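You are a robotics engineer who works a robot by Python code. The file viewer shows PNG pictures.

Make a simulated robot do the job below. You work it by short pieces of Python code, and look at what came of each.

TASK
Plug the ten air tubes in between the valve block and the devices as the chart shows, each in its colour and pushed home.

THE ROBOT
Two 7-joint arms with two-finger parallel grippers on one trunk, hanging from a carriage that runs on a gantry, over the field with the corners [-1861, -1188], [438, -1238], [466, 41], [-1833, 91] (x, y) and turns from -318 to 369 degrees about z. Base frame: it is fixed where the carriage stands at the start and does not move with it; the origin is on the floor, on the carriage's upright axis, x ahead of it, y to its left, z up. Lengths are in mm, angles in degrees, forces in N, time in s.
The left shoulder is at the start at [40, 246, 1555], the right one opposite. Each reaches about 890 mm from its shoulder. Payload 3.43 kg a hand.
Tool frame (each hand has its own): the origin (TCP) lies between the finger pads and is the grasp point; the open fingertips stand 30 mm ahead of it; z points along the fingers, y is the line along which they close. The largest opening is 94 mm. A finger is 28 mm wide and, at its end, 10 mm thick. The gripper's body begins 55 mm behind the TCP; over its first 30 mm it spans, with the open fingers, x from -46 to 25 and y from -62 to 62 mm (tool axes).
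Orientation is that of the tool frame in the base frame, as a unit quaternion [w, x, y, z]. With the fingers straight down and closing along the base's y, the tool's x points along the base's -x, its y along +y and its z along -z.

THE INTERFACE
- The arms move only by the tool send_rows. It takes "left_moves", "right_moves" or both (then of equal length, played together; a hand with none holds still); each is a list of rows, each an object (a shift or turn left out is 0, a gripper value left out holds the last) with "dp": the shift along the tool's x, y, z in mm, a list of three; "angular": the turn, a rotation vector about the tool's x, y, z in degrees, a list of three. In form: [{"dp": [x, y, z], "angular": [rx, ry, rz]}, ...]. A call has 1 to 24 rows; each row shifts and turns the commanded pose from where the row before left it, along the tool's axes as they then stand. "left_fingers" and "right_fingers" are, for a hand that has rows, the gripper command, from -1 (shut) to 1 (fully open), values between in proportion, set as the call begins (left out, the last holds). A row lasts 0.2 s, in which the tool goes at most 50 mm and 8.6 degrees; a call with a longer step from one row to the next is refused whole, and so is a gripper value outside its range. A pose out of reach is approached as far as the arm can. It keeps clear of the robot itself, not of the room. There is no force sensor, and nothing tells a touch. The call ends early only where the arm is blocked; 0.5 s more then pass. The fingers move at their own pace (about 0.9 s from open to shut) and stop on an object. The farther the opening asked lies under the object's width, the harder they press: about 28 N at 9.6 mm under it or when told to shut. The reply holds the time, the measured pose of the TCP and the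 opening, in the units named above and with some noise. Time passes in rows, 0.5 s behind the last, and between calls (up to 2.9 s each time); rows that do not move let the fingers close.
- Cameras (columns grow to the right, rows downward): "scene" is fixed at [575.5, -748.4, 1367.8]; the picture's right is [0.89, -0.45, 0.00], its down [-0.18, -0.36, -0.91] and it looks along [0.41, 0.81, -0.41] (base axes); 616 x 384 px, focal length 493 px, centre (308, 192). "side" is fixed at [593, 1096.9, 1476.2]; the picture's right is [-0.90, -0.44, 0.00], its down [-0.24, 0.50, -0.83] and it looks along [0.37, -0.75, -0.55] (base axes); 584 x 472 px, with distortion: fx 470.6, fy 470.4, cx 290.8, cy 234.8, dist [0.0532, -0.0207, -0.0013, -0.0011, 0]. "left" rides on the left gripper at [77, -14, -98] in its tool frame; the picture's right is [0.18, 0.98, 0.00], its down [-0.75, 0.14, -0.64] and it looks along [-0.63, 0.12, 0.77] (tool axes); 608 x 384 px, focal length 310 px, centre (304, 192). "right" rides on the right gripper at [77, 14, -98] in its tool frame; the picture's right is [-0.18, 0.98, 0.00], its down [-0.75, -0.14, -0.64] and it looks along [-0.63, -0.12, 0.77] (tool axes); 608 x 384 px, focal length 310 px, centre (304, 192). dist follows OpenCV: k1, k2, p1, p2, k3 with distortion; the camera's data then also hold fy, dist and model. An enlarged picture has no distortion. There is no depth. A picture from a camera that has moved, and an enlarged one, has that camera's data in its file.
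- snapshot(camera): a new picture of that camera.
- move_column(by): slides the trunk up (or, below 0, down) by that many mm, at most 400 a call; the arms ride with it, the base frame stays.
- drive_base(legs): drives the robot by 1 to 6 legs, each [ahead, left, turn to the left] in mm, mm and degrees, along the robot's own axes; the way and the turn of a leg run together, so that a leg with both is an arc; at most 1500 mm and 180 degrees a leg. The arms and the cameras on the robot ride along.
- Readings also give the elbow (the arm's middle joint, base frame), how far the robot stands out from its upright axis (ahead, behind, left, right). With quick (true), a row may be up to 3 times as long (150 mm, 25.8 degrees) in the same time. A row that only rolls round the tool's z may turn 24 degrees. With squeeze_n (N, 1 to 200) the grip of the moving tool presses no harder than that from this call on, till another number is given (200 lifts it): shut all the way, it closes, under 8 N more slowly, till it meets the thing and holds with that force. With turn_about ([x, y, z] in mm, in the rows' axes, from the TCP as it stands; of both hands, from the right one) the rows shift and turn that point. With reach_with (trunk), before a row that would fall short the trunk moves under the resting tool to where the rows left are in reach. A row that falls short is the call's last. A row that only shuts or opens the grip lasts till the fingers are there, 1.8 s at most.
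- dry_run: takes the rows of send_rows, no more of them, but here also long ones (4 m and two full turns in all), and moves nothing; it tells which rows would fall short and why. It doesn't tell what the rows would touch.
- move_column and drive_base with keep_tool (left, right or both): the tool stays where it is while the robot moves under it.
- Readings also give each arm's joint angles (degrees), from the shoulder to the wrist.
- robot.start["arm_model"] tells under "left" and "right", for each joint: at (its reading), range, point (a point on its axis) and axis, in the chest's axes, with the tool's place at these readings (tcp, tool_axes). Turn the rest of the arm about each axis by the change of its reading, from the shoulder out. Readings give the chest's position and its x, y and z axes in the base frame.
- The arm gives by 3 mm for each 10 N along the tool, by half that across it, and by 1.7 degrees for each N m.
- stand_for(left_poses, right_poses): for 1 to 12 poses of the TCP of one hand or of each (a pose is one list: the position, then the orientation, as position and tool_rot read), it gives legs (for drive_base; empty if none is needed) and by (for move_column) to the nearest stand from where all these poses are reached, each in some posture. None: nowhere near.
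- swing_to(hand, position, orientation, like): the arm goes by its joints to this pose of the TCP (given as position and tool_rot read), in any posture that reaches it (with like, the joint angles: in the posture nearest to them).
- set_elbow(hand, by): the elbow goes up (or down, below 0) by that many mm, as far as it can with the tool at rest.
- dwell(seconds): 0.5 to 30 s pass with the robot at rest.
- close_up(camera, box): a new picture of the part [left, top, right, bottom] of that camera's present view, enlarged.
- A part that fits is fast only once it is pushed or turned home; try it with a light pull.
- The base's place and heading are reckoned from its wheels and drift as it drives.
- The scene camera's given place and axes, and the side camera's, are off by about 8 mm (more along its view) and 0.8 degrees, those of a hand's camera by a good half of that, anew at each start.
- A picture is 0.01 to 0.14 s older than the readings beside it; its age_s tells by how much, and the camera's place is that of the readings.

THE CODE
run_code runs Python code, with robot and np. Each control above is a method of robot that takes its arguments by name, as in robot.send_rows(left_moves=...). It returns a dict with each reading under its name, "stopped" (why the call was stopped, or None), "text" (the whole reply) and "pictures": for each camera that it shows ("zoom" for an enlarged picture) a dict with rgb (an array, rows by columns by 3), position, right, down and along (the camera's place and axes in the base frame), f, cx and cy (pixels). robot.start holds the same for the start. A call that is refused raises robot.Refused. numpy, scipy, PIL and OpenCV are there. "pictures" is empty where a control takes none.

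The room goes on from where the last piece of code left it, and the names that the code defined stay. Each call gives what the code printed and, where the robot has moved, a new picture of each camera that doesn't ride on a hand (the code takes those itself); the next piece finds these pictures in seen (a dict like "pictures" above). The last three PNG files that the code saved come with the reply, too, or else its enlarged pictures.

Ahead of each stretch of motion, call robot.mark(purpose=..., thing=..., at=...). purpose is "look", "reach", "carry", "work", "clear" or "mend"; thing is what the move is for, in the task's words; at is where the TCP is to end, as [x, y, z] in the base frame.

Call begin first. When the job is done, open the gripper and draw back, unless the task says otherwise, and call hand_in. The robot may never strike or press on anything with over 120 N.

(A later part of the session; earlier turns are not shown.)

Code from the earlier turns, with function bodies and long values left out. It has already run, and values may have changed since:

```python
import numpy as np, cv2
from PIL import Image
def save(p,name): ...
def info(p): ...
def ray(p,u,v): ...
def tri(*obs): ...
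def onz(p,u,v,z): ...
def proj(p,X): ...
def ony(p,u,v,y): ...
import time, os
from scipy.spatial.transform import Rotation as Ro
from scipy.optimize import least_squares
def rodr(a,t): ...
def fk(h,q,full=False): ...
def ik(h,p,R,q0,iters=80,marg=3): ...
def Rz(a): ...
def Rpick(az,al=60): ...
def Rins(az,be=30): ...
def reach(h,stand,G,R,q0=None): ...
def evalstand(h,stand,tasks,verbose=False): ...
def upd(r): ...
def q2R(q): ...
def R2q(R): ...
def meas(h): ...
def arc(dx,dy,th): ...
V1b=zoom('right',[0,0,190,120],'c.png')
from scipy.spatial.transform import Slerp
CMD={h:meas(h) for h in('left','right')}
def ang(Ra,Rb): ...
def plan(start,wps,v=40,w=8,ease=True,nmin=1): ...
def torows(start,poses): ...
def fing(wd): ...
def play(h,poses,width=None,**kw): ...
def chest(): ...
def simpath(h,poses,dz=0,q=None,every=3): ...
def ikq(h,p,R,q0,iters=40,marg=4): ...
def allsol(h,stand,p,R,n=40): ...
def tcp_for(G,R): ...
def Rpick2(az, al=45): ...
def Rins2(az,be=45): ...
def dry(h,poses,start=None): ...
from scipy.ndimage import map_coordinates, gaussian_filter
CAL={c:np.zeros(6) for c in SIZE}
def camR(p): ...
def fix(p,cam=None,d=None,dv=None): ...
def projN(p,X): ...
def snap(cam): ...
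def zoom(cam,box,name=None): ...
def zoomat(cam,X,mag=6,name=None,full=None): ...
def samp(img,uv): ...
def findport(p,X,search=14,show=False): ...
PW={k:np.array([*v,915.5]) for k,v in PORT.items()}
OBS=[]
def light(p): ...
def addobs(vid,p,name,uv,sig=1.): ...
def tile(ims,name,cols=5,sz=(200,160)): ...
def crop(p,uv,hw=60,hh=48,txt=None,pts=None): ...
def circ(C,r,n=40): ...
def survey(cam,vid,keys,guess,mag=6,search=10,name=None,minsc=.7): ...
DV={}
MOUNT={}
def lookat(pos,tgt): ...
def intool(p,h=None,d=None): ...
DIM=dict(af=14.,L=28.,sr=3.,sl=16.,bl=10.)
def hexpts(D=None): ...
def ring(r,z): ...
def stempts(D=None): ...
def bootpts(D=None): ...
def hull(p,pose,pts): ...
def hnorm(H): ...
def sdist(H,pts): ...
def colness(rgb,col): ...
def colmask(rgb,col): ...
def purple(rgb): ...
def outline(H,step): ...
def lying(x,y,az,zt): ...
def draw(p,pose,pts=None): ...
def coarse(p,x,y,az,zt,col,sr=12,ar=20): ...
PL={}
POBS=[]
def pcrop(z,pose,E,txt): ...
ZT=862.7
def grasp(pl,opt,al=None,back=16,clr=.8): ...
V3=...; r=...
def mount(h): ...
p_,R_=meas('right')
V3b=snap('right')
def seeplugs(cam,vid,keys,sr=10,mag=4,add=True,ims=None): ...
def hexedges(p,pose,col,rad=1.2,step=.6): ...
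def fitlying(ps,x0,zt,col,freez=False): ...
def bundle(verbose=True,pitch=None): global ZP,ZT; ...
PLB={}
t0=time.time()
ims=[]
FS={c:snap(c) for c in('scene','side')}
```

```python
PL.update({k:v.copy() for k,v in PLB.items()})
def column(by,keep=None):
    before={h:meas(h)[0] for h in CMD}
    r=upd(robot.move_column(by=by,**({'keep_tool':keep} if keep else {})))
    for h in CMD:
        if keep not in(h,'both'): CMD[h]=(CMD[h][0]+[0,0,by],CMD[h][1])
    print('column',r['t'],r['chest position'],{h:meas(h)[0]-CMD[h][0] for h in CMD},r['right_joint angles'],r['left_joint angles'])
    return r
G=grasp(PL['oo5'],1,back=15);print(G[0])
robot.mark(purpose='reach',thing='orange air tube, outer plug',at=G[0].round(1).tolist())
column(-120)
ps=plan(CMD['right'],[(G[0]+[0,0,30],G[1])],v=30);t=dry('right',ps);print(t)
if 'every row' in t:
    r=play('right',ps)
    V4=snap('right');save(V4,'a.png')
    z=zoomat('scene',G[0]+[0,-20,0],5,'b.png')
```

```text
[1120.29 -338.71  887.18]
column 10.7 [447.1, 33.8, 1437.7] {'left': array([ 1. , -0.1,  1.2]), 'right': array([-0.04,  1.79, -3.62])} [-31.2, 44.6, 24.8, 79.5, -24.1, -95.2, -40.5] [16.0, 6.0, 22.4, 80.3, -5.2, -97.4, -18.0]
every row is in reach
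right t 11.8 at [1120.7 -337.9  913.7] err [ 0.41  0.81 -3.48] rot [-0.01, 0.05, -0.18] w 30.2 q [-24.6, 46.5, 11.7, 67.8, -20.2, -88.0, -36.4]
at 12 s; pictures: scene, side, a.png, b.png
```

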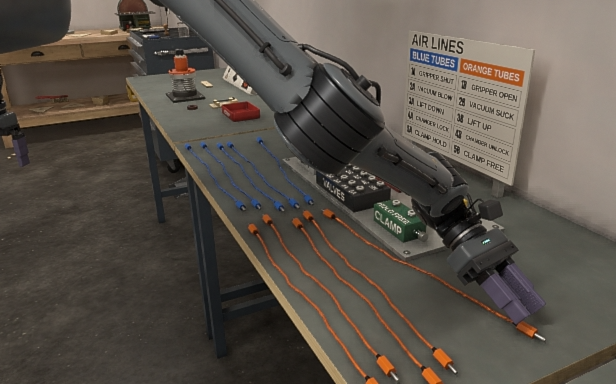

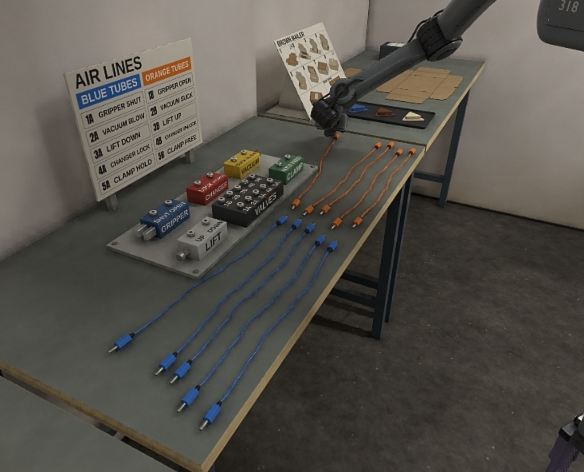

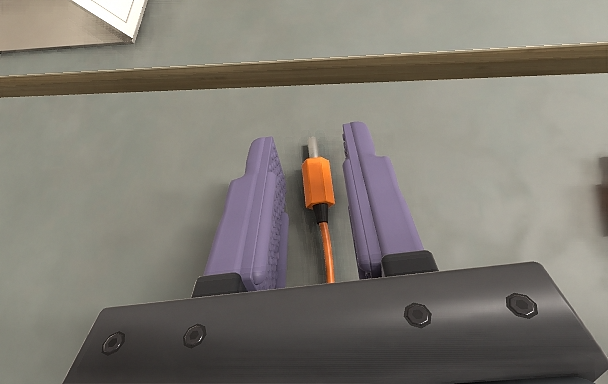

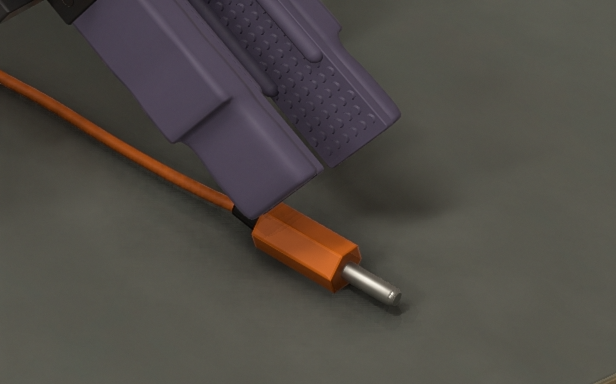

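```python
import inspect
ims=[];seeplugs('right','V4',['oo5'],ims=ims,mag=3)
from scipy.optimize._numdiff import approx_derivative,group_columns
from scipy.sparse import csr_matrix
EB=0.
def bundle(verbose=True,pitch=36,it=7):
    global ZP,ZT,EB
    cams=sorted({o[1]['cam'] for o in OBS}|{o[1]['cam'] for o in POBS});vs=sorted(({o[0] for o in OBS}|{o[0] for o in POBS})-{'scene','side'});ks=sorted(PW)
    pk=sorted({o[2] for o in POBS});sc=np.array([1,1,1,.002,.002,.002])
    x0=np.r_[np.concatenate([CAL[c]/sc for c in cams]),np.concatenate([DV.get(v,np.zeros(6))/sc for v in vs]),np.concatenate([PW[k][:2] for k in ks]),np.concatenate([PLB.get(k,PL.get(k)) for k in pk]),DIM['af'],DIM['L'],EB,PW['1A'][2],ZT]
    n=6*len(cams);m=n+6*len(vs);l=m+2*len(ks)
    def un(x): return {c:x[6*i:6*i+6]*sc for i,c in enumerate(cams)},{v:x[n+6*i:n+6*i+6]*sc for i,v in enumerate(vs)},{k:np.r_[x[m+2*i:m+2*i+2],x[-2]] for i,k in enumerate(ks)},{k:x[l+3*i:l+3*i+3] for i,k in enumerate(pk)}
    def res(x,split=False):
        C,D,P,Q=un(x);hp=hexpts(dict(af=x[-5],L=x[-4]))
        r=[(projN(fix(p,d=C[p['cam']],dv=D.get(vid)),P[k])-uv)/(sig*.5) for vid,p,k,uv,sig in OBS]
        r2=[(sdist(hull(fix(p,d=C[p['cam']],dv=D.get(vid)),lying(*Q[k],x[-1]),hp),e)-x[-3])/3 for vid,p,k,e in POBS]
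        pr=[C[c]/(np.r_[[8]*3,[.014]*3] if c in('scene','side') else np.r_[[4]*3,[.008]*3]) for c in cams]+[D[v]/np.r_[[.7]*3,[.002]*3] for v in vs]
        if pitch: pr.append([(np.linalg.norm(P['1A']-P['5A'])/4-pitch)/.003])
        return (r,r2,pr) if split else np.concatenate(r+r2+pr)
    r,r2,pr=res(x0,True);S=np.zeros((sum(len(a) for a in r+r2+pr),len(x0)),bool);i=0
    for a,o in zip(r+r2,OBS+POBS):
        j=6*cams.index(o[1]['cam']);S[i:i+len(a),j:j+6]=1;S[i:i+len(a),-5:]=1
        if o[0] in vs: j=n+6*vs.index(o[0]);S[i:i+len(a),j:j+6]=1
        if o[2] in ks: j=m+2*ks.index(o[2]);S[i:i+len(a),j:j+2]=1
        else: j=l+3*pk.index(o[2]);S[i:i+len(a),j:j+3]=1
        i+=len(a)
    S[i:i+m,:m]=np.eye(m,dtype=bool)
    if pitch:
        for k in('1A','5A'): j=m+2*ks.index(k);S[-1,j:j+2]=1
    Sp=csr_matrix(S);gr=group_columns(Sp);x=x0.copy()
    for _ in range(it):
        f=res(x);J=approx_derivative(res,x,method='2-point',abs_step=1e-3,f0=f,sparsity=(Sp,gr)).toarray();w=(1+(f/1.)**2)**-.25;w[i:]=1
        A=J*w[:,None];H=A.T@A+1e-6*np.eye(len(x));x=x-np.linalg.solve(H,A.T@(f*w))
    C,D,P,Q=un(x);CAL.update(C);DV.update(D);PW.update(P);PLB.update(Q);ZP,ZT=x[-2:];EB=x[-3]
    r,r2,pr=res(x,True);sd=np.sqrt(np.diag(np.linalg.inv(H)))
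    if verbose:
        for i,c in enumerate(cams): print(c,C[c][:3],np.degrees(C[c][3:]).round(2).tolist(),'sd',sd[6*i:6*i+3])
        for v in ['scene','side']+vs:
            a=[a for a,o in zip(r,OBS) if o[0]==v];b=[a*3 for a,o in zip(r2,POBS) if o[0]==v]
            print(v,'rms %.2f %.2f'%(np.sqrt(np.mean(np.square(a))) if a else 0,np.sqrt(np.mean(np.concatenate(b)**2)) if b else 0),D[v][:3] if v in D else '',np.degrees(D[v][3:]).round(2).tolist() if v in D else '')
        print('z',ZP,ZT,sd[-2:],'dims',x[-5:-2],'pitch',np.linalg.norm(P['1A']-P['5A'])/4,'rows',np.linalg.norm(P['1A']-P['1B']),'dev',np.linalg.norm(P['UP']-P['DOWN']))
bundle(pitch=None);print(PLB['oo5'],MOUNT['right'][1]@CAL['right'][:3])
bundle();print(PLB['oo5'],MOUNT['right'][1]@CAL['right'][:3])
def drawfing(p,pose,wd,im=None):
    im=p['rgb'].copy() if im is None else im
    for s in(-1,1):
        c=np.array([[x,s*(wd/2+y),z] for x in(-14,14) for y in(0,10) for z in(0,30)]);uv=projN(p,pose[0]+c@pose[1].T)
        for i in range(8):
            for j in range(i):
                if bin(i^j).count('1')==1: cv2.line(im,tuple(((uv[i]-.5)*16).astype(int).tolist()),tuple(((uv[j]-.5)*16).astype(int).tolist()),(0,255,255),1,cv2.LINE_AA,4)
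    return im
z=zoomat('scene',meas('right')[0]+[0,-15,-15],6);Image.fromarray(drawfing(fix(z),meas('right'),30.2)).save('a.png')
z=zoom('right',[220,100,420,226]);Image.fromarray(drawfing(fix(z),meas('right'),30.2)).save('b.png')
```

```text
oo5 [1125.13 -372.7   -81.2 ] [-0.4  -0.41 -0.06] 113 0.54 0.84
right [-2.75 -5.48  0.36] [-0.23, 0.02, 0.14] sd [1.97 0.88 2.47]
scene [-4.77 -0.8   5.09] [-0.31, -0.7, 0.95] sd [2.8  1.98 1.79]
side [ 3.78 -3.18  3.73] [0.22, 0.12, -0.08] sd [2.75 1.59 3.06]
scene rms 0.23 0.34  
side rms 0.24 0.28  
V1 rms 0.27 0.28 [0.13 0.02 0.4 ] [-0.03, 0.09, 0.01]
V2 rms 0.11 0.00 [ 0.02  0.01 -0.4 ] [-0.02, -0.05, -0.0]
V3 rms 0.00 0.28 [-0.14 -0.22  0.2 ] [0.03, -0.03, 0.0]
V4 rms 0.00 0.18 [-0.09  0.03 -0.2 ] [-0.0, -0.01, -0.0]
z 919.1139997721396 860.7674694462426 [2.27 2.34] dims [13.78 25.92 -0.12] pitch 36.00968102090235 rows 54.05833846918492 dev 54.04762007136068
[1125.07 -371.37  -81.11] [ 4.41 -1.97  3.8 ]
right [-2.74 -5.43  0.25] [-0.23, 0.03, 0.14] sd [1.97 0.76 2.27]
scene [-4.77 -0.93  5.24] [-0.31, -0.71, 0.94] sd [2.8  1.61 1.23]
side [ 3.96 -3.32  3.92] [0.22, 0.12, -0.08] sd [2.3  0.97 2.63]
scene rms 0.23 0.34  
side rms 0.24 0.28  
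V1 rms 0.27 0.28 [ 0.1  -0.    0.41] [-0.03, 0.09, 0.01]
V2 rms 0.11 0.00 [ 0.03  0.02 -0.39] [-0.02, -0.05, -0.0]
V3 rms 0.00 0.28 [-0.14 -0.21  0.2 ] [0.03, -0.03, 0.0]
V4 rms 0.00 0.18 [-0.08  0.03 -0.21] [-0.0, -0.01, -0.0]
z 919.2773946958123 860.9422502190702 [1.79 1.8 ] dims [13.78 25.92 -0.11] pitch 36.00001256860834 rows 54.045382662948256 dev 54.03350066378915
[1125.01 -371.25  -81.11] [ 4.44 -1.96  3.68]
at 12 s; pictures: a.png, b.png
```

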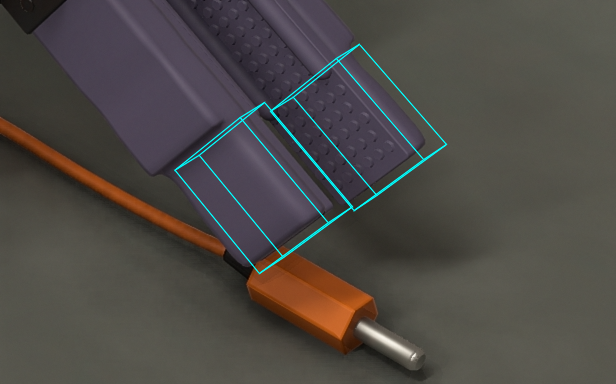

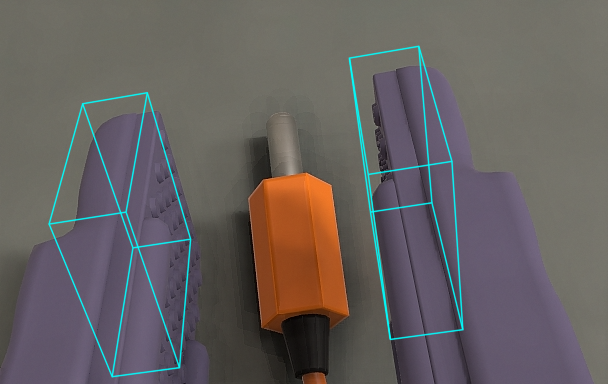

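```python
PL.update({k:v.copy() for k,v in PLB.items()})
def sync(h,K=.6):
    p,R=meas(h);c,Rc=CMD[h]
    CMD[h]=(c+K*(p-c),Ro.from_rotvec(K*Ro.from_matrix(R@Rc.T).as_rotvec()).as_matrix()@Rc)
def shut(h,width=0):
    r=upd(robot.send_rows(**{h+'_moves':[{'dp':[0,0,0],'angular':[0,0,0]}],h+'_fingers':fing(width)}))
    print('grip',r['t'],r[h+'_width'],meas(h)[0]-CMD[h][0]);return r
sync('right',1.)
G=grasp(PL['oo5'],1,back=15,clr=.6);print(G[0])
play('right',plan(CMD['right'],[G],v=14))
z=zoomat('scene',meas('right')[0]+[0,-25,-20],6);Image.fromarray(drawfing(fix(z),meas('right'),30.2)).save('a.png')
z=zoom('right',[220,70,420,196],'b.png')
```

```text
[1119.75 -337.68  888.67]
right t 12.9 at [1117.4 -337.7  889.2] err [-2.35 -0.02  0.53] rot [-0.01, 0.05, -0.21] w 30.2 q [-20.9, 46.6, 5.8, 62.2, -18.2, -84.8, -35.4]
at 13 s; pictures: scene, side, a.png, b.png
```

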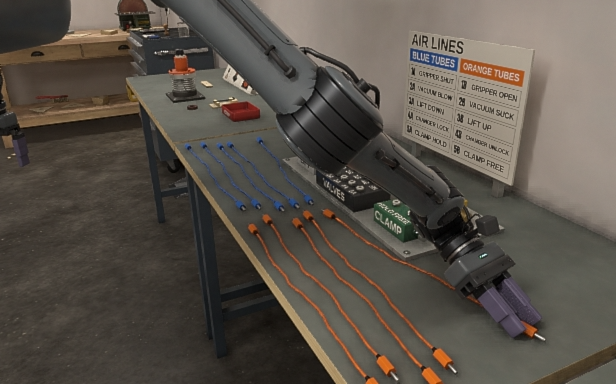

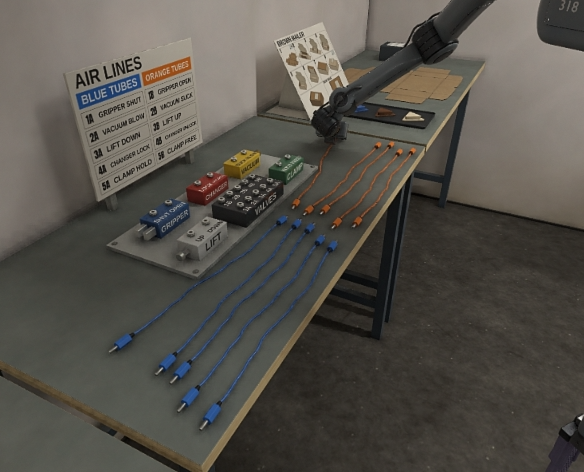

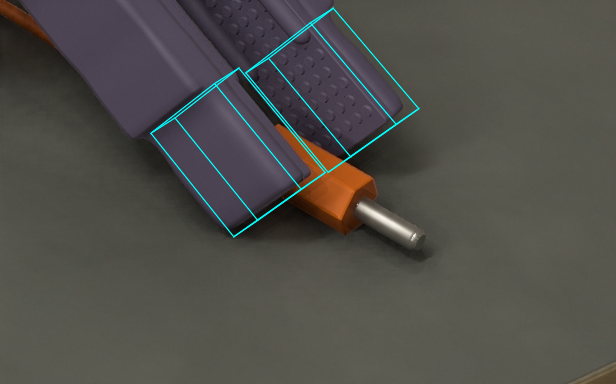

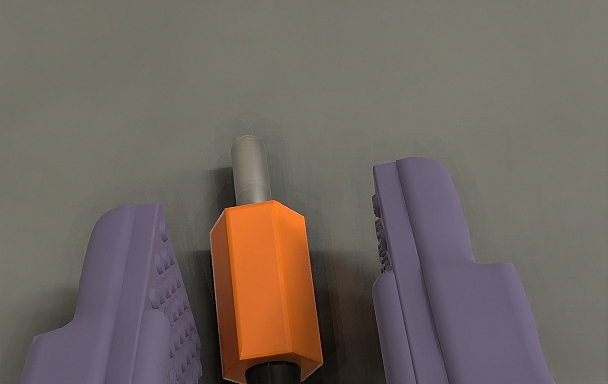

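```python
V5=snap('right');print(meas('right')[1].T@(V5['position']-meas('right')[0]))
seeplugs('right','V5',['oo5'],mag=3)
shut('right')
z=zoomat('scene',meas('right')[0]+[0,-25,-20],6,'a.png')
z=zoom('right',[240,90,390,230],'b.png')
```

```text
[ 75.7   14.25 -98.06]
oo5 [1125.62 -371.32  -81.29] [ 0.62 -0.07 -0.18] 111 0.92 0.85
grip 13.7 14.6 [-2.35  0.38  0.53]
at 14 s; pictures: scene, side, a.png, b.png
```

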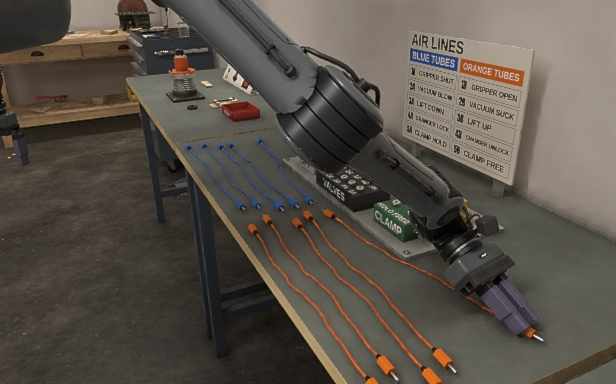

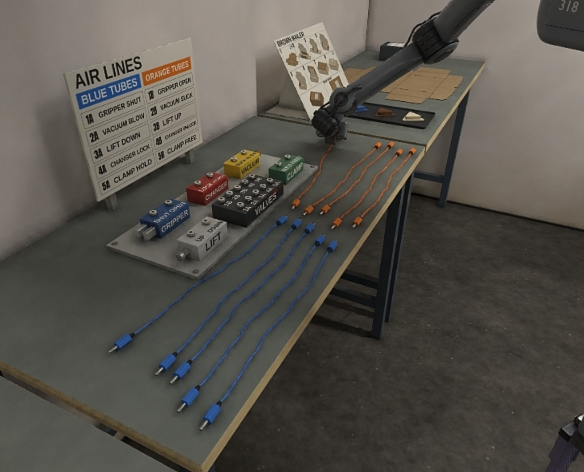

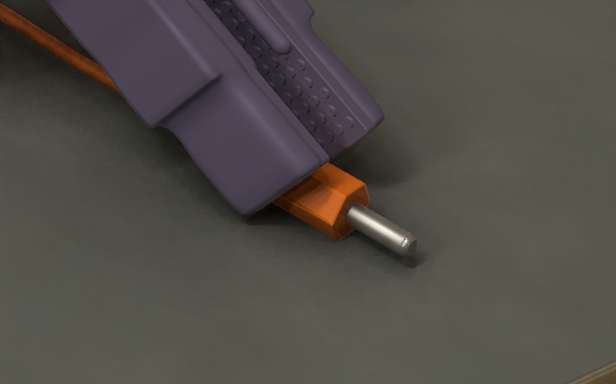

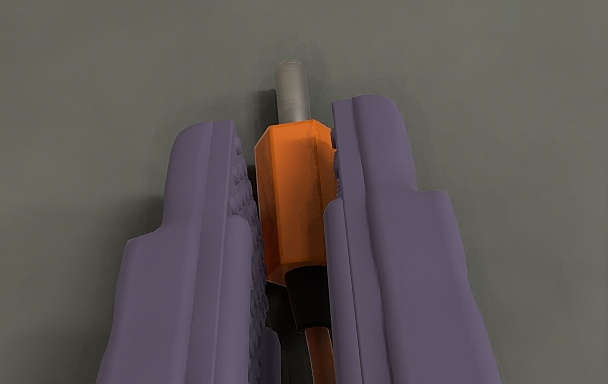

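```python
DIM.update(af=13.8,L=25.95)
def stemedges(p,pose,rad=.8,step=.6,smin=0):
    k=p['f']/((pose[0]-p['position'])@p['along']);H=hull(p,pose,stempts());q,n=outline(H,max(2,step*k))
    s=(p['position']-pose[0])@pose[1][:,2]
    ok=sdist(hull(p,pose,hexpts()),q)>.8*k
    if s>0: ok|=(sdist(hull(p,pose,np.vstack([ring(3.8,0),ring(3.8,.5)])),q)>0)
    if smin>0: ok&=sdist(hull(p,pose,np.vstack([ring(6,16-smin),ring(6,20)])),q)>0
    hh,ww=p['rgb'].shape[:2];ok&=(q[:,0]>6)&(q[:,0]<ww-6)&(q[:,1]>6)&(q[:,1]<hh-6);q,n=q[ok],n[ok]
    if not len(q): return np.zeros((0,2))
    R=max(3,rad*k);t=np.arange(-R,R+.01,.25);tg=np.c_[-n[:,1],n[:,0]];im=cv2.GaussianBlur(p['rgb'].astype(np.float32),(0,0),.8)
    pr=0
    for o in(-1.5,0,1.5):
        uv=(q+o*tg)[:,None]+n[:,None]*t[None,:,None];pr=pr+np.stack([samp(im[...,c],uv) for c in range(3)],-1)/3
    pm=samp(purple(p['rgb']).astype(np.float32),uv)
    g=np.linalg.norm(np.gradient(np.log(pr+15),axis=1),axis=2)*4;gw=g*np.exp(-(t/R)**2*.7);out=[]
    for i in range(len(q)):
        j=gw[i].argmax()
        if j<2 or j>len(t)-3 or g[i,j]<.035 or pm[i,:len(t)//2].mean()>.5: continue
        a=slice(max(0,j-5),j+6);w=np.clip(g[i,a]-.6*g[i,j],0,None);out.append(q[i]+n[i]*(t[a]*w).sum()/w.sum())
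    return np.array(out).reshape(-1,2)
def bump(pose,v): return pose[0]+pose[1]@v[:3],pose[1]@cv2.Rodrigues(np.radians(np.array(v[3:6],float)))[0]
def fitpose(ps,pose0,col,sig=(2,2,2,3,3,20),rads=(2.5,1.5,.8,.6),smin=0,usestem=True,start=None):
    v=np.zeros(6) if start is None else np.array(start,float);sig=np.array(sig,float)
    for n,rad in enumerate(rads):
        P=bump(pose0,v);E=[hexedges(p,P,col,max(rad,.8)) for p in ps];S=[stemedges(p,P,min(rad,1.3),smin=smin) if usestem and n else np.zeros((0,2)) for p in ps]
        def f(v):
            P=bump(pose0,v);r=[v/sig]
            for p,e,s in zip(ps,E,S):
                if len(e): r.append(sdist(hull(p,P,hexpts()),e)/1.5)
                if len(s): r.append(sdist(hull(p,P,stempts()),s)/1.5)
            return np.concatenate(r)
        so=least_squares(f,v,loss='soft_l1' if n<2 else 'cauchy',f_scale=1 if n<2 else .6,diff_step=None,x_scale=[1,1,1,3,3,10]);v=so.x
    sd=np.sqrt(np.diag(np.linalg.inv(so.jac.T@so.jac)))
    return bump(pose0,v),v,sd,[np.vstack([e,s]) for e,s in zip(E,S)]
def mul(A,B): return A[0]+A[1]@B[0],A[1]@B[1]
def inv(A): return -A[1].T@A[0],A[1].T
def campose(p): return np.array(p['position'],float),camR(p)
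def bigcrop(z,pose,E,txt='',mm=30,c=-3,sz=(500,400)):
    X=pose[0]+pose[1][:,2]*c;hw=int(z['f']*mm/np.linalg.norm(X-z['position']));uv=projN(z,X);k=sz[0]/(2*hw)
    M=np.array([[k,0,sz[0]/2-k*uv[0]+.5*k-.5],[0,k,sz[1]/2-k*uv[1]+.5*k-.5]]);im=cv2.warpAffine(z['rgb'],M,sz,flags=cv2.INTER_CUBIC)
    q=dict(z);q.update(rgb=im,f=z['f']*k,cx=(z['cx']-uv[0])*k+sz[0]/2,cy=(z['cy']-uv[1])*k+sz[1]/2)
    im=draw(q,pose,None if E is None else (E-uv)*k+np.array(sz)/2);cv2.putText(im,txt,(3,14),0,.5,(0,255,0),1);return im,q
P0=lying(*PL['oo5'],ZT);P0=(P0[0]+[-2,0,0],P0[1])
zh=fix(zoomat('right',P0[0],3));zs=fix(zoomat('scene',P0[0],6))
for ps in([zh],[zh,zs]):
    P,v,sd,E=fitpose(ps,P0,'o');print(v,sd,[len(e) for e in E]);IH=mul(inv(meas('right')),P);print('in tool',IH[0],IH[1][:,2],np.degrees(np.arctan2(IH[1][0,2],IH[1][2,2])))
tile([bigcrop(z,P,e)[0] for z,e in zip([zh,zs],E)],'a.png',2,(500,400))
IC=mul(inv(campose(zh)),P)
def toolfor(IH,F,az,roll=None):
    """tool pose that stands the held plug upright with its front face at F, the fingers pointing to azimuth az"""
    a=IH[1][:,2];z=np.array([0,0,1.]);e=z-a*(a@z);e/=np.linalg.norm(e)
    s=np.array([np.cos(np.radians(az)),np.sin(np.radians(az)),0]);d=np.array([0,0,-1.])
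    R=np.c_[d,s,np.cross(d,s)]@np.c_[a,e,np.cross(a,e)].T
    return np.array(F,float)-R@IH[0],R
sync('right')
HV=toolfor(IH,PW['5B']+[0,0,16+45],0)
def between(A,B,t): return Slerp([0,1],Ro.from_matrix([A[1],B[1]]))(t).as_matrix()
M1=(CMD['right'][0]+[0,10,40],CMD['right'][1]);M2=(np.array([1140,-170,1020.]),between(CMD['right'],HV,.5))
ps=plan(CMD['right'],[M1,M2],v=30,w=7);p2=plan(M2,[HV]);print(dry('right',ps+p2));simpath('right',ps+p2)
```

```text
[-0.22  1.12  1.31 -0.43 -0.75  0.86] [0.62 0.09 0.38 0.33 0.81 2.55] [81]
in tool [-0.84  1.16 41.72] [0.49 0.02 0.87] 29.23583530524038
[-0.18  1.12  1.39 -0.6   0.28 -0.16] [0.07 0.05 0.1  0.34 0.48 1.86] [80, 96]
in tool [-0.76  1.16 41.77] [0.5  0.02 0.86] 30.270857799739524
every row is in reach
0 0.0 [-24.  47.  10.  67. -21. -87. -35.] [ 828. -285. 1216.]
3 0.0 [-26.  39.  29.  81. -24. -96. -35.] [ 795. -290. 1200.]
6 0.0 [ -20.   32.   40.   89.  -21. -102.  -34.] [ 778. -259. 1168.]
9 0.0 [ -12.   26.   42.   95.  -15. -104.  -30.] [ 776. -216. 1144.]
12 0.0 [  -7.   23.   40.   97.   -9. -104.  -23.] [ 778. -185. 1132.]
15 0.0 [ -2.  18.  32.  99.   2. -98.  -7.] [ 775. -144. 1121.]
18 0.0 [  2.  17.  19.  99.  13. -87.  12.] [ 779. -120. 1118.]
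20 0.0 [  4.  19.  10.  96.  20. -81.  22.] [ 788. -110. 1121.]
at 14 s; pictures: scene, side, a.png
```

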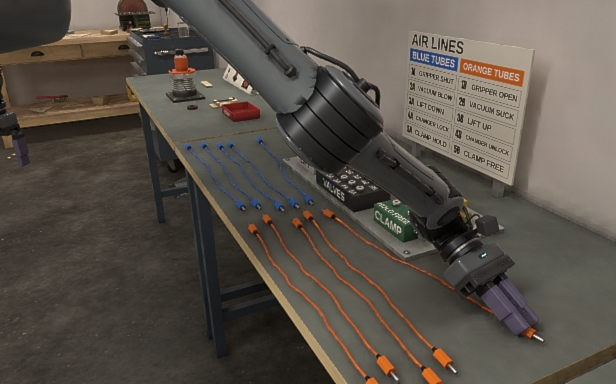

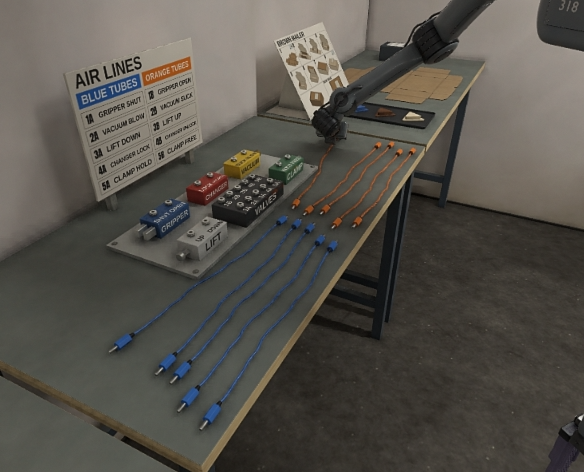

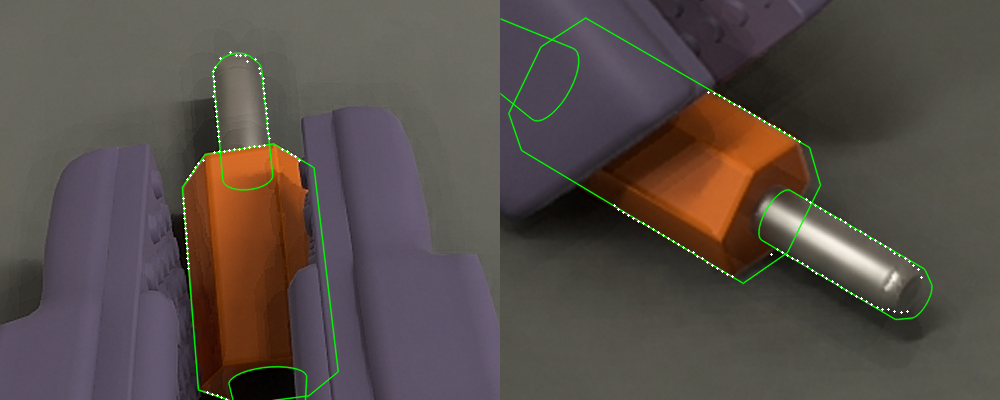

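```python
robot.mark(purpose='carry',thing='orange air tube to valve port 5B',at=(HV[0]-[0,0,61]).round(1).tolist())
play('right',ps)
V6=snap('right');save(V6,'a.png')
z=zoom('scene',[300,130,560,300],'b.png')
z=zoom('side',[220,60,420,230],'c.png')
```

```text
right t 16.5 at [1140.2 -170.3 1020.1] err [ 0.2 -0.3  0.1] rot [-0.2, 0.15, 0.17] w 14.6 q [-9.9, 24.9, 39.5, 96.4, -4.1, -104.4, -30.3]
at 16 s; pictures: scene, side, a.png, b.png, c.png
```

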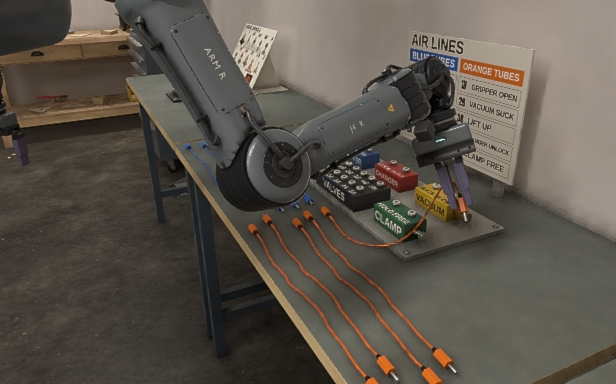

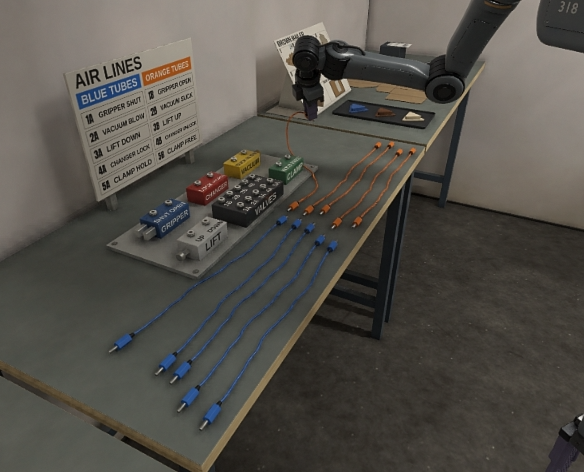

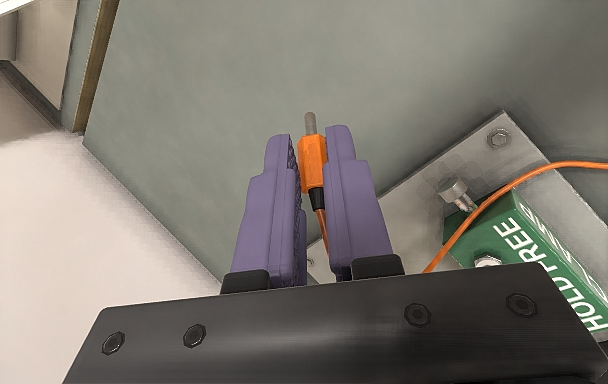

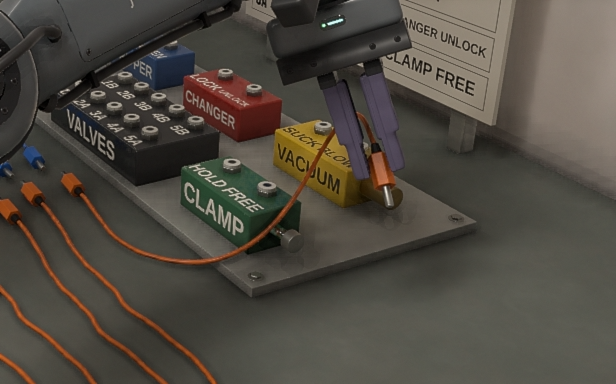

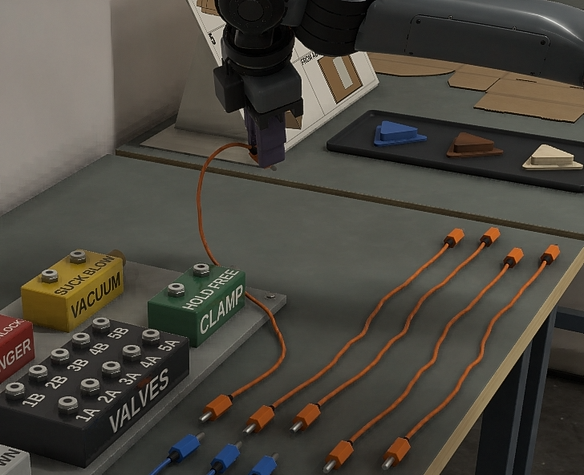

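```python
zh=fix(zoomat('right',mul(meas('right'),IH)[0],3));P0=mul(campose(zh),IC);zs=fix(zoomat('scene',P0[0],6))
P,v,sd,E=fitpose([zh],P0,'o');print(v,sd)
P2,v,sd,E2=fitpose([zs],P0,'o',sig=(2,2,2,1,1,5));print(v,sd)
a,qa=bigcrop(zh,P,E[0]);b,qb=bigcrop(zs,P2,E2[0])
tile([a,b,qa['rgb'],qb['rgb']],'a.png',2,(500,400))
hsv=cv2.cvtColor(qb['rgb'],cv2.COLOR_RGB2HSV);Image.fromarray(np.hstack([colmask(qb['rgb'],'o'),purple(qb['rgb']),colmask(qa['rgb'],'o'),purple(qa['rgb'])]).astype(np.uint8)*255).save('b.png')
```

```text
[-0.57 -0.14  0.32  0.16  0.83 -0.7 ] [0.64 0.09 0.39 0.33 0.59 2.75]
[ 0.38  0.97 -0.94  0.22 -2.81  1.38] [2.12 0.16 0.77 0.45 2.59 4.21]
at 16 s; pictures: a.png, b.png
```

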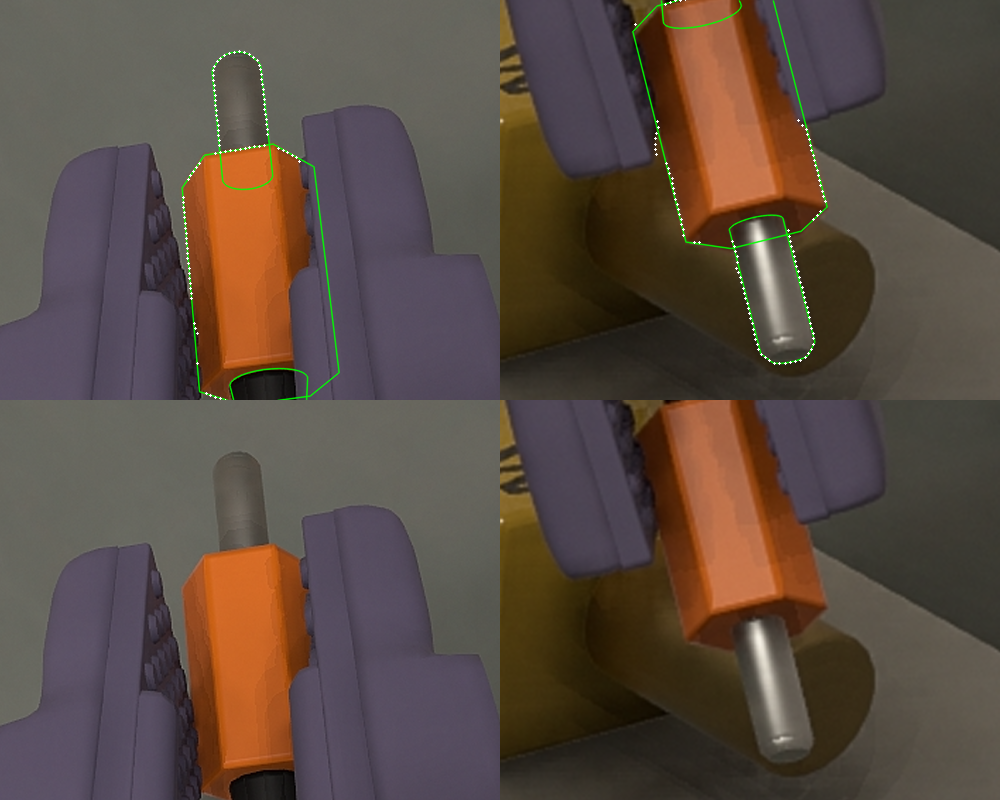

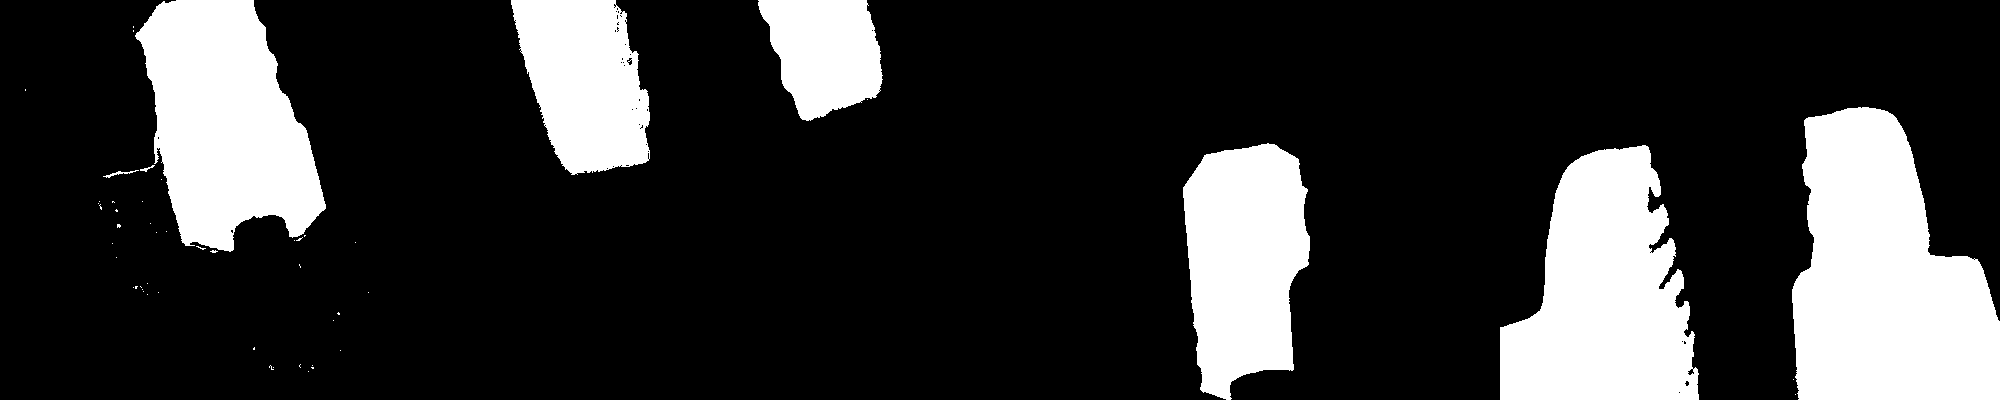

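```python
sync('right')
HV=toolfor(IH,PW['5B']+[0,0,16+20],0)
M3=(np.array([1085,0,1030.]),between(CMD['right'],HV,.65))
M4=(HV[0]+[-25,-8,28],HV[1])
ps=plan(CMD['right'],[M3,M4,HV],v=32,w=7);t=dry('right',ps);print(t)
if 'every row' in t:
    play('right',ps)
    V7=snap('right');save(V7,'a.png')
    z=zoom('scene',[290,100,470,260],'b.png')
    z=zoom('side',[190,110,350,240],'c.png')
```

```text
right hand would fall short: row 3, 4, 5, 6, 7, 8 (row 3: the arm would meet the robot's body; short by 32.0 mm and 7.0 degrees; another posture of the arm reaches the last pose; with reach_with the robot looks for a place from which the rows are in reach)
at 16 s; pictures: scene, side
```

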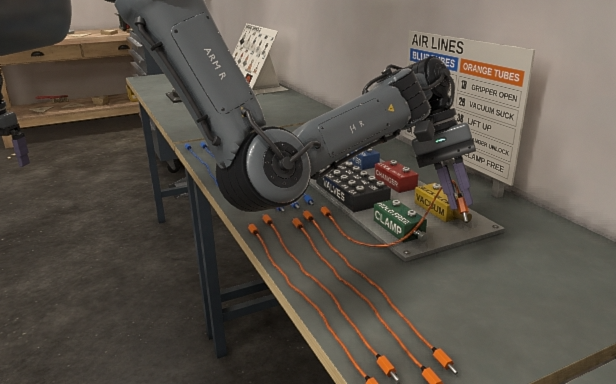

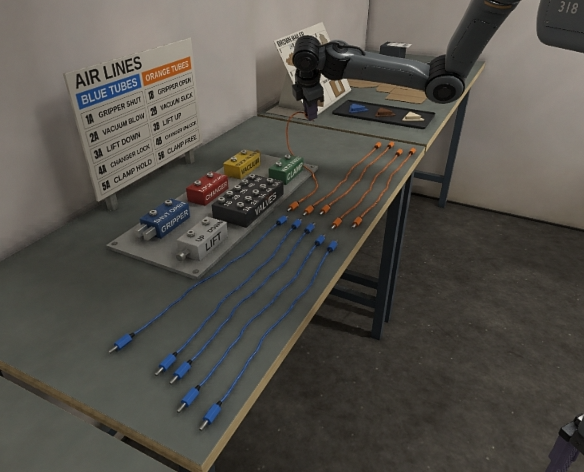

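```python
for cand in ([(np.array([1125,-100,1020.]),between(CMD['right'],HV,.6)),(np.array([1095,10,1025.]),HV[1])],[(np.array([1135,-120,1020.]),between(CMD['right'],HV,.6)),(np.array([1110,0,1020.]),HV[1])]):
    ps=plan(CMD['right'],cand+[M4,HV],v=32,w=7.5);t=dry('right',ps);print(t)
    if 'every row' in t:
        play('right',ps)
        V7=snap('right');save(V7,'a.png')
        z=zoom('scene',[290,100,470,260],'b.png')
        z=zoom('side',[190,110,350,240],'c.png');break
```

```text
every row is in reach
right t 19.9 at [1157.5  111.7  991. ] err [-0.74 -2.21  0.02] rot [-0.04, 0.13, 0.04] w 14.6 q [4.3, 15.3, 10.8, 93.5, 27.0, -76.7, 13.7]
at 20 s; pictures: scene, side, a.png, b.png, c.png
```

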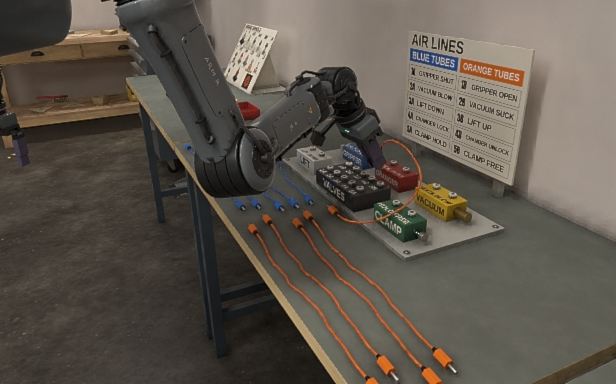

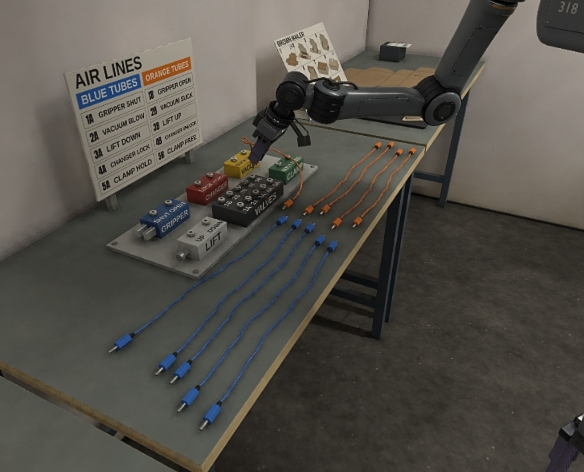

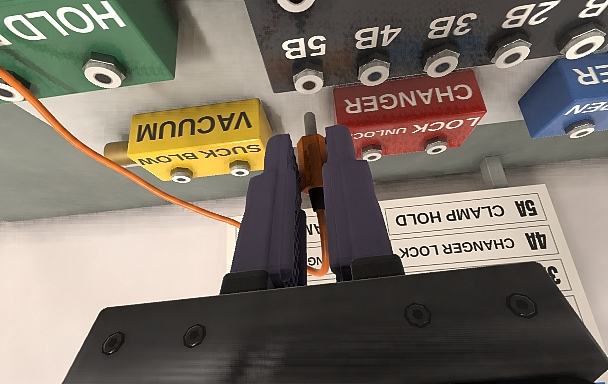

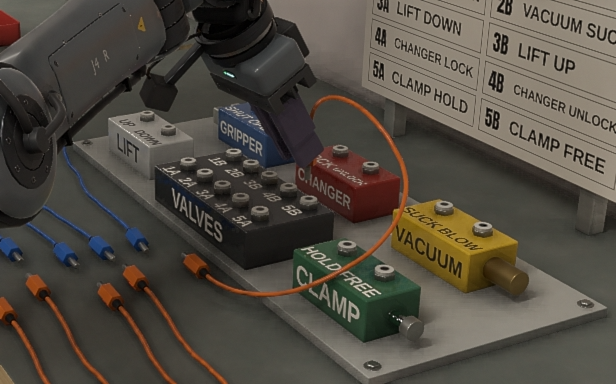

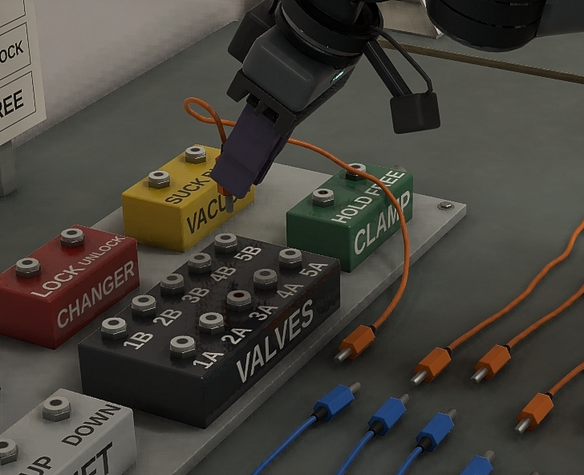

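```python
o=survey('right','V7',['5B','4B','3B','2B','HOLD','SUCK','BLOW','LOCK','OPEN'],PW,mag=5,search=4,name='b.png')
bundle()
IHs=mul(inv(meas('right')),mul(campose(fix(V7,dv=DV['V7'])),IC));print(IHs[0])
zh=fix(zoomat('right',mul(meas('right'),IH)[0],3),dv=DV['V7']);P0=mul(campose(zh),IC);zs=fix(zoomat('scene',P0[0],6));zd=fix(zoomat('side',P0[0],6))
for ps in([zh],[zs,zd],[zh,zs,zd]):
    P,v,sd,E=fitpose(ps,P0,'o',sig=(2,2,2,2,2,10));print(v,sd,[len(e) for e in E]);print('  tip-port',P[0]+16*P[1][:,2]-PW['5B'],'axis',P[1][:,2])
tile([bigcrop(z,P,e,c=6)[0] for z,e in zip(ps,E)],'a.png',3,(500,400))
```

```text
right 5B [1179.5   114.73  919.28] 3.73 0.95 0.07 True
right 4B [1180.18  150.56  919.28] 3.71 0.93 0.07 True
right 3B [1181.03  186.3   919.28] 3.73 0.91 0.08 True
right 2B [1181.88  221.95  919.28] 3.87 0.92 0.06 True
right HOLD [1151.59   14.89  919.28] 3.75 0.93 0.06 True
right SUCK [1281.37   42.06  919.28] 3.74 0.9 0.05 True
right BLOW [1280.06  -11.51  919.28] 3.74 0.91 0.06 True
right LOCK [1285.05  211.03  919.28] 3.76 0.9 0.05 True
right OPEN [1287.66  326.61  919.28] 3.78 0.86 0.06 True
right [-2.41 -5.37  0.05] [-0.23, -0.01, 0.13] sd [1.12 0.66 1.52]
scene [-4.69 -0.87  5.04] [-0.31, -0.71, 0.94] sd [1.84 1.21 0.89]
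side [ 4.32 -3.33  3.78] [0.21, 0.11, -0.09] sd [1.77 0.78 1.89]
scene rms 0.31 0.35  
side rms 0.23 0.28  
V1 rms 0.38 0.29 [ 0.06 -0.05  0.58] [-0.01, 0.1, 0.01]
V2 rms 0.20 0.00 [-0.3  -0.1  -0.23] [-0.02, -0.01, -0.0]
V3 rms 0.00 0.28 [-0.24 -0.27  0.22] [0.04, -0.04, 0.0]
V4 rms 0.00 0.16 [-0.28 -0.03 -0.13] [0.0, -0.02, -0.0]
V5 rms 0.00 0.18 [0.31 0.02 0.01] [-0.0, 0.02, 0.0]
V7 rms 0.25 0.00 [ 0.38  0.27 -0.44] [-0.02, -0.05, -0.01]
z 919.2204815525762 860.96694873854 [1.23 1.24] dims [13.78 25.93 -0.12] pitch 36.00001706197596 rows 54.06450665336079 dev 54.03245126925422
[ 1.13  2.58 39.74]
[-0.78 -0.32  0.41 -0.01  1.35 -1.07] [0.64 0.1  0.39 0.37 0.6  2.78] [90]
  tip-port [-3.12 -1.22 20.39] axis [-0.03 -0.   -1.  ]
[ 0.11 -0.33 -0.15  0.54 -0.04  0.77] [0.24 0.26 0.18 1.27 1.24 8.27] [51, 36]
  tip-port [-3.61 -1.4  20.95] axis [-0.   -0.01 -1.  ]
[-0.06 -0.22 -0.04  0.27  0.87 -0.27] [0.14 0.05 0.1  0.33 0.49 3.1 ] [89, 50, 37]
  tip-port [-3.7  -1.22 20.84] axis [-0.02 -0.01 -1.  ]
at 20 s; pictures: b.png, a.png
```

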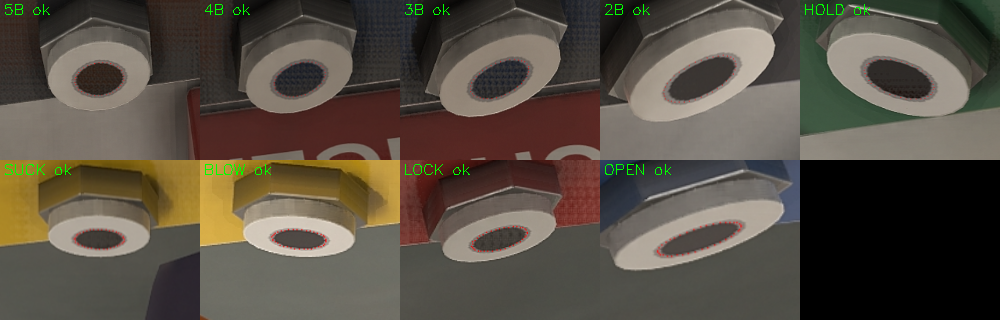

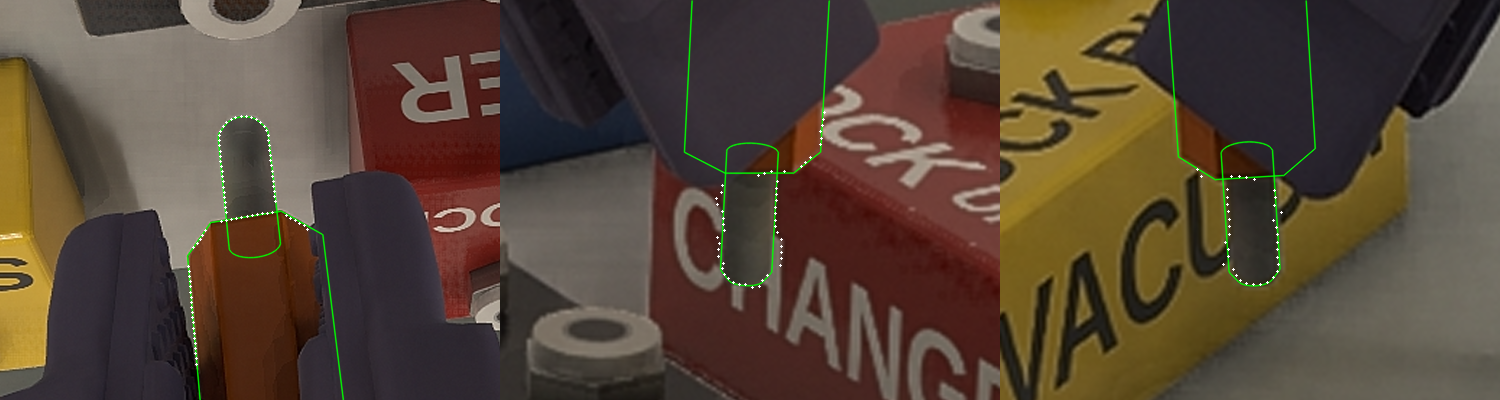

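```python
IC=mul(inv(campose(zh)),P)
USED=set()
def localize(h,near,nmax=7,mag=4,verbose=False):
    """error of this view's camera pose, from the open ports in sight"""
    full=snap(h);obs=[]
    for k in sorted(PW,key=lambda k:np.linalg.norm(PW[k]-near)):
        if k in USED: continue
        uv=projN(fix(full),PW[k])
        if (PW[k]-full['position'])@full['along']<20 or not(12<uv[0]<596 and 8<uv[1]<270): continue
        z=zoomat(h,PW[k],mag,full=full);zc=fix(z);C,r,sc,rs=findport(zc,PW[k],SEARCH)
        if verbose: print('   ',k,C-PW[k],round(r,2),round(sc,2),round(rs,2))
        if sc>.82 and rs<.13 and 3.5<r<4.05: obs.append((light(z),k,projN(zc,C)))
        if len(obs)>=nmax: break
    sg=np.r_[[.8]*3,[.002]*3]
    if not obs: return np.zeros(6),full,obs
    f=lambda v:np.concatenate([(projN(fix(z,dv=v*sg),PW[k])-uv)/.5 for z,k,uv in obs]+[v])
    s=least_squares(f,np.zeros(6),loss='soft_l1',f_scale=2)
    print('  ports',[o[1] for o in obs],'dv',(s.x*sg)[:3],'rms %.2f'%(np.sqrt(np.mean(s.fun[:-6]**2))*.5))
    return s.x*sg,full,obs
SEARCH=4
def relmeasure(h,port,col,cams=('scene','side'),name='a.png',sig=(1,1,1,1.5,1.5,8),smin=0,update=True,rads=(2,1.2,.8,.6)):
    global IC,PLUG
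    dv,full,obs=localize(h,PW[port]);P0=mul(campose(fix(full,dv=dv)),IC)
    ps=[fix(zoomat(h,P0[0],3,full=full),dv=dv)]+[fix(zoomat(c,P0[0],6)) for c in cams]
    P,v,sd,E=fitpose(ps[:1],P0,col,sig=sig,smin=smin,rads=rads);print('  hand only: shift',v,'tip-port',P[0]+16*P[1][:,2]-PW[port])
    if cams: P,v,sd,E=fitpose(ps,P0,col,sig=sig,smin=smin,rads=rads)
    d=P[0]+16*P[1][:,2]-PW[port];print('  all: shift',v,[len(e) for e in E],'tip-port',d,'lean',np.degrees(P[1][:2,2]))
    ims=[]
    for z,e in zip(ps,E):
        im,q=bigcrop(z,P,e,c=4,mm=32);cv2.polylines(im,[((projN(q,circ(PW[port],3.7))-.5)*16).astype(np.int32)],True,(255,0,255),1,cv2.LINE_AA,4);ims.append(im)
    tile(ims,name,len(ims),(500,400))
    if update: IC=mul(inv(campose(ps[0])),P)
    PLUG=P
    return d
def nudge(h,d,v=12,rot=None,about=None,**kw):
    p,R=CMD[h];p2=p+np.array(d,float);R2=R
    if rot is not None:
        Q=Ro.from_rotvec(np.radians(rot)).as_matrix();R2=Q@R;p2=about+Q@(p-about)+np.array(d,float)
    return play(h,plan(CMD[h],[(p2,R2)],v=v),**kw)
robot.mark(purpose='work',thing='push orange air tube into valve port 5B',at=(CMD['right'][0]+[3.6,1.3,-37]).round(1).tolist())
nudge('right',[3.65,1.3,-17.8])
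d=relmeasure('right','5B','o')
```

```text
right t 21.0 at [1162.5  114.9  973.9] err [ 0.61 -0.31  0.72] rot [-0.01, 0.13, -0.08] w 14.6 q [5.4, 14.1, 11.7, 89.8, 25.8, -73.5, 13.7]
  ports ['4B', '5A', '3B', 'HOLD', '2B', 'SUCK', 'LOCK'] dv [-1.49 -0.33 -1.03] rms 0.31
  hand only: shift [-0.53 -0.08  0.3  -0.16  0.19 -1.27] tip-port [2.21 1.66 3.05]
  all: shift [ 0.11  0.01 -0.06 -0.    0.07 -0.68] [89, 50, 44] tip-port [1.61 1.68 3.41] lean [-1.01 -0.34]
at 21 s; pictures: scene, side, a.png
```

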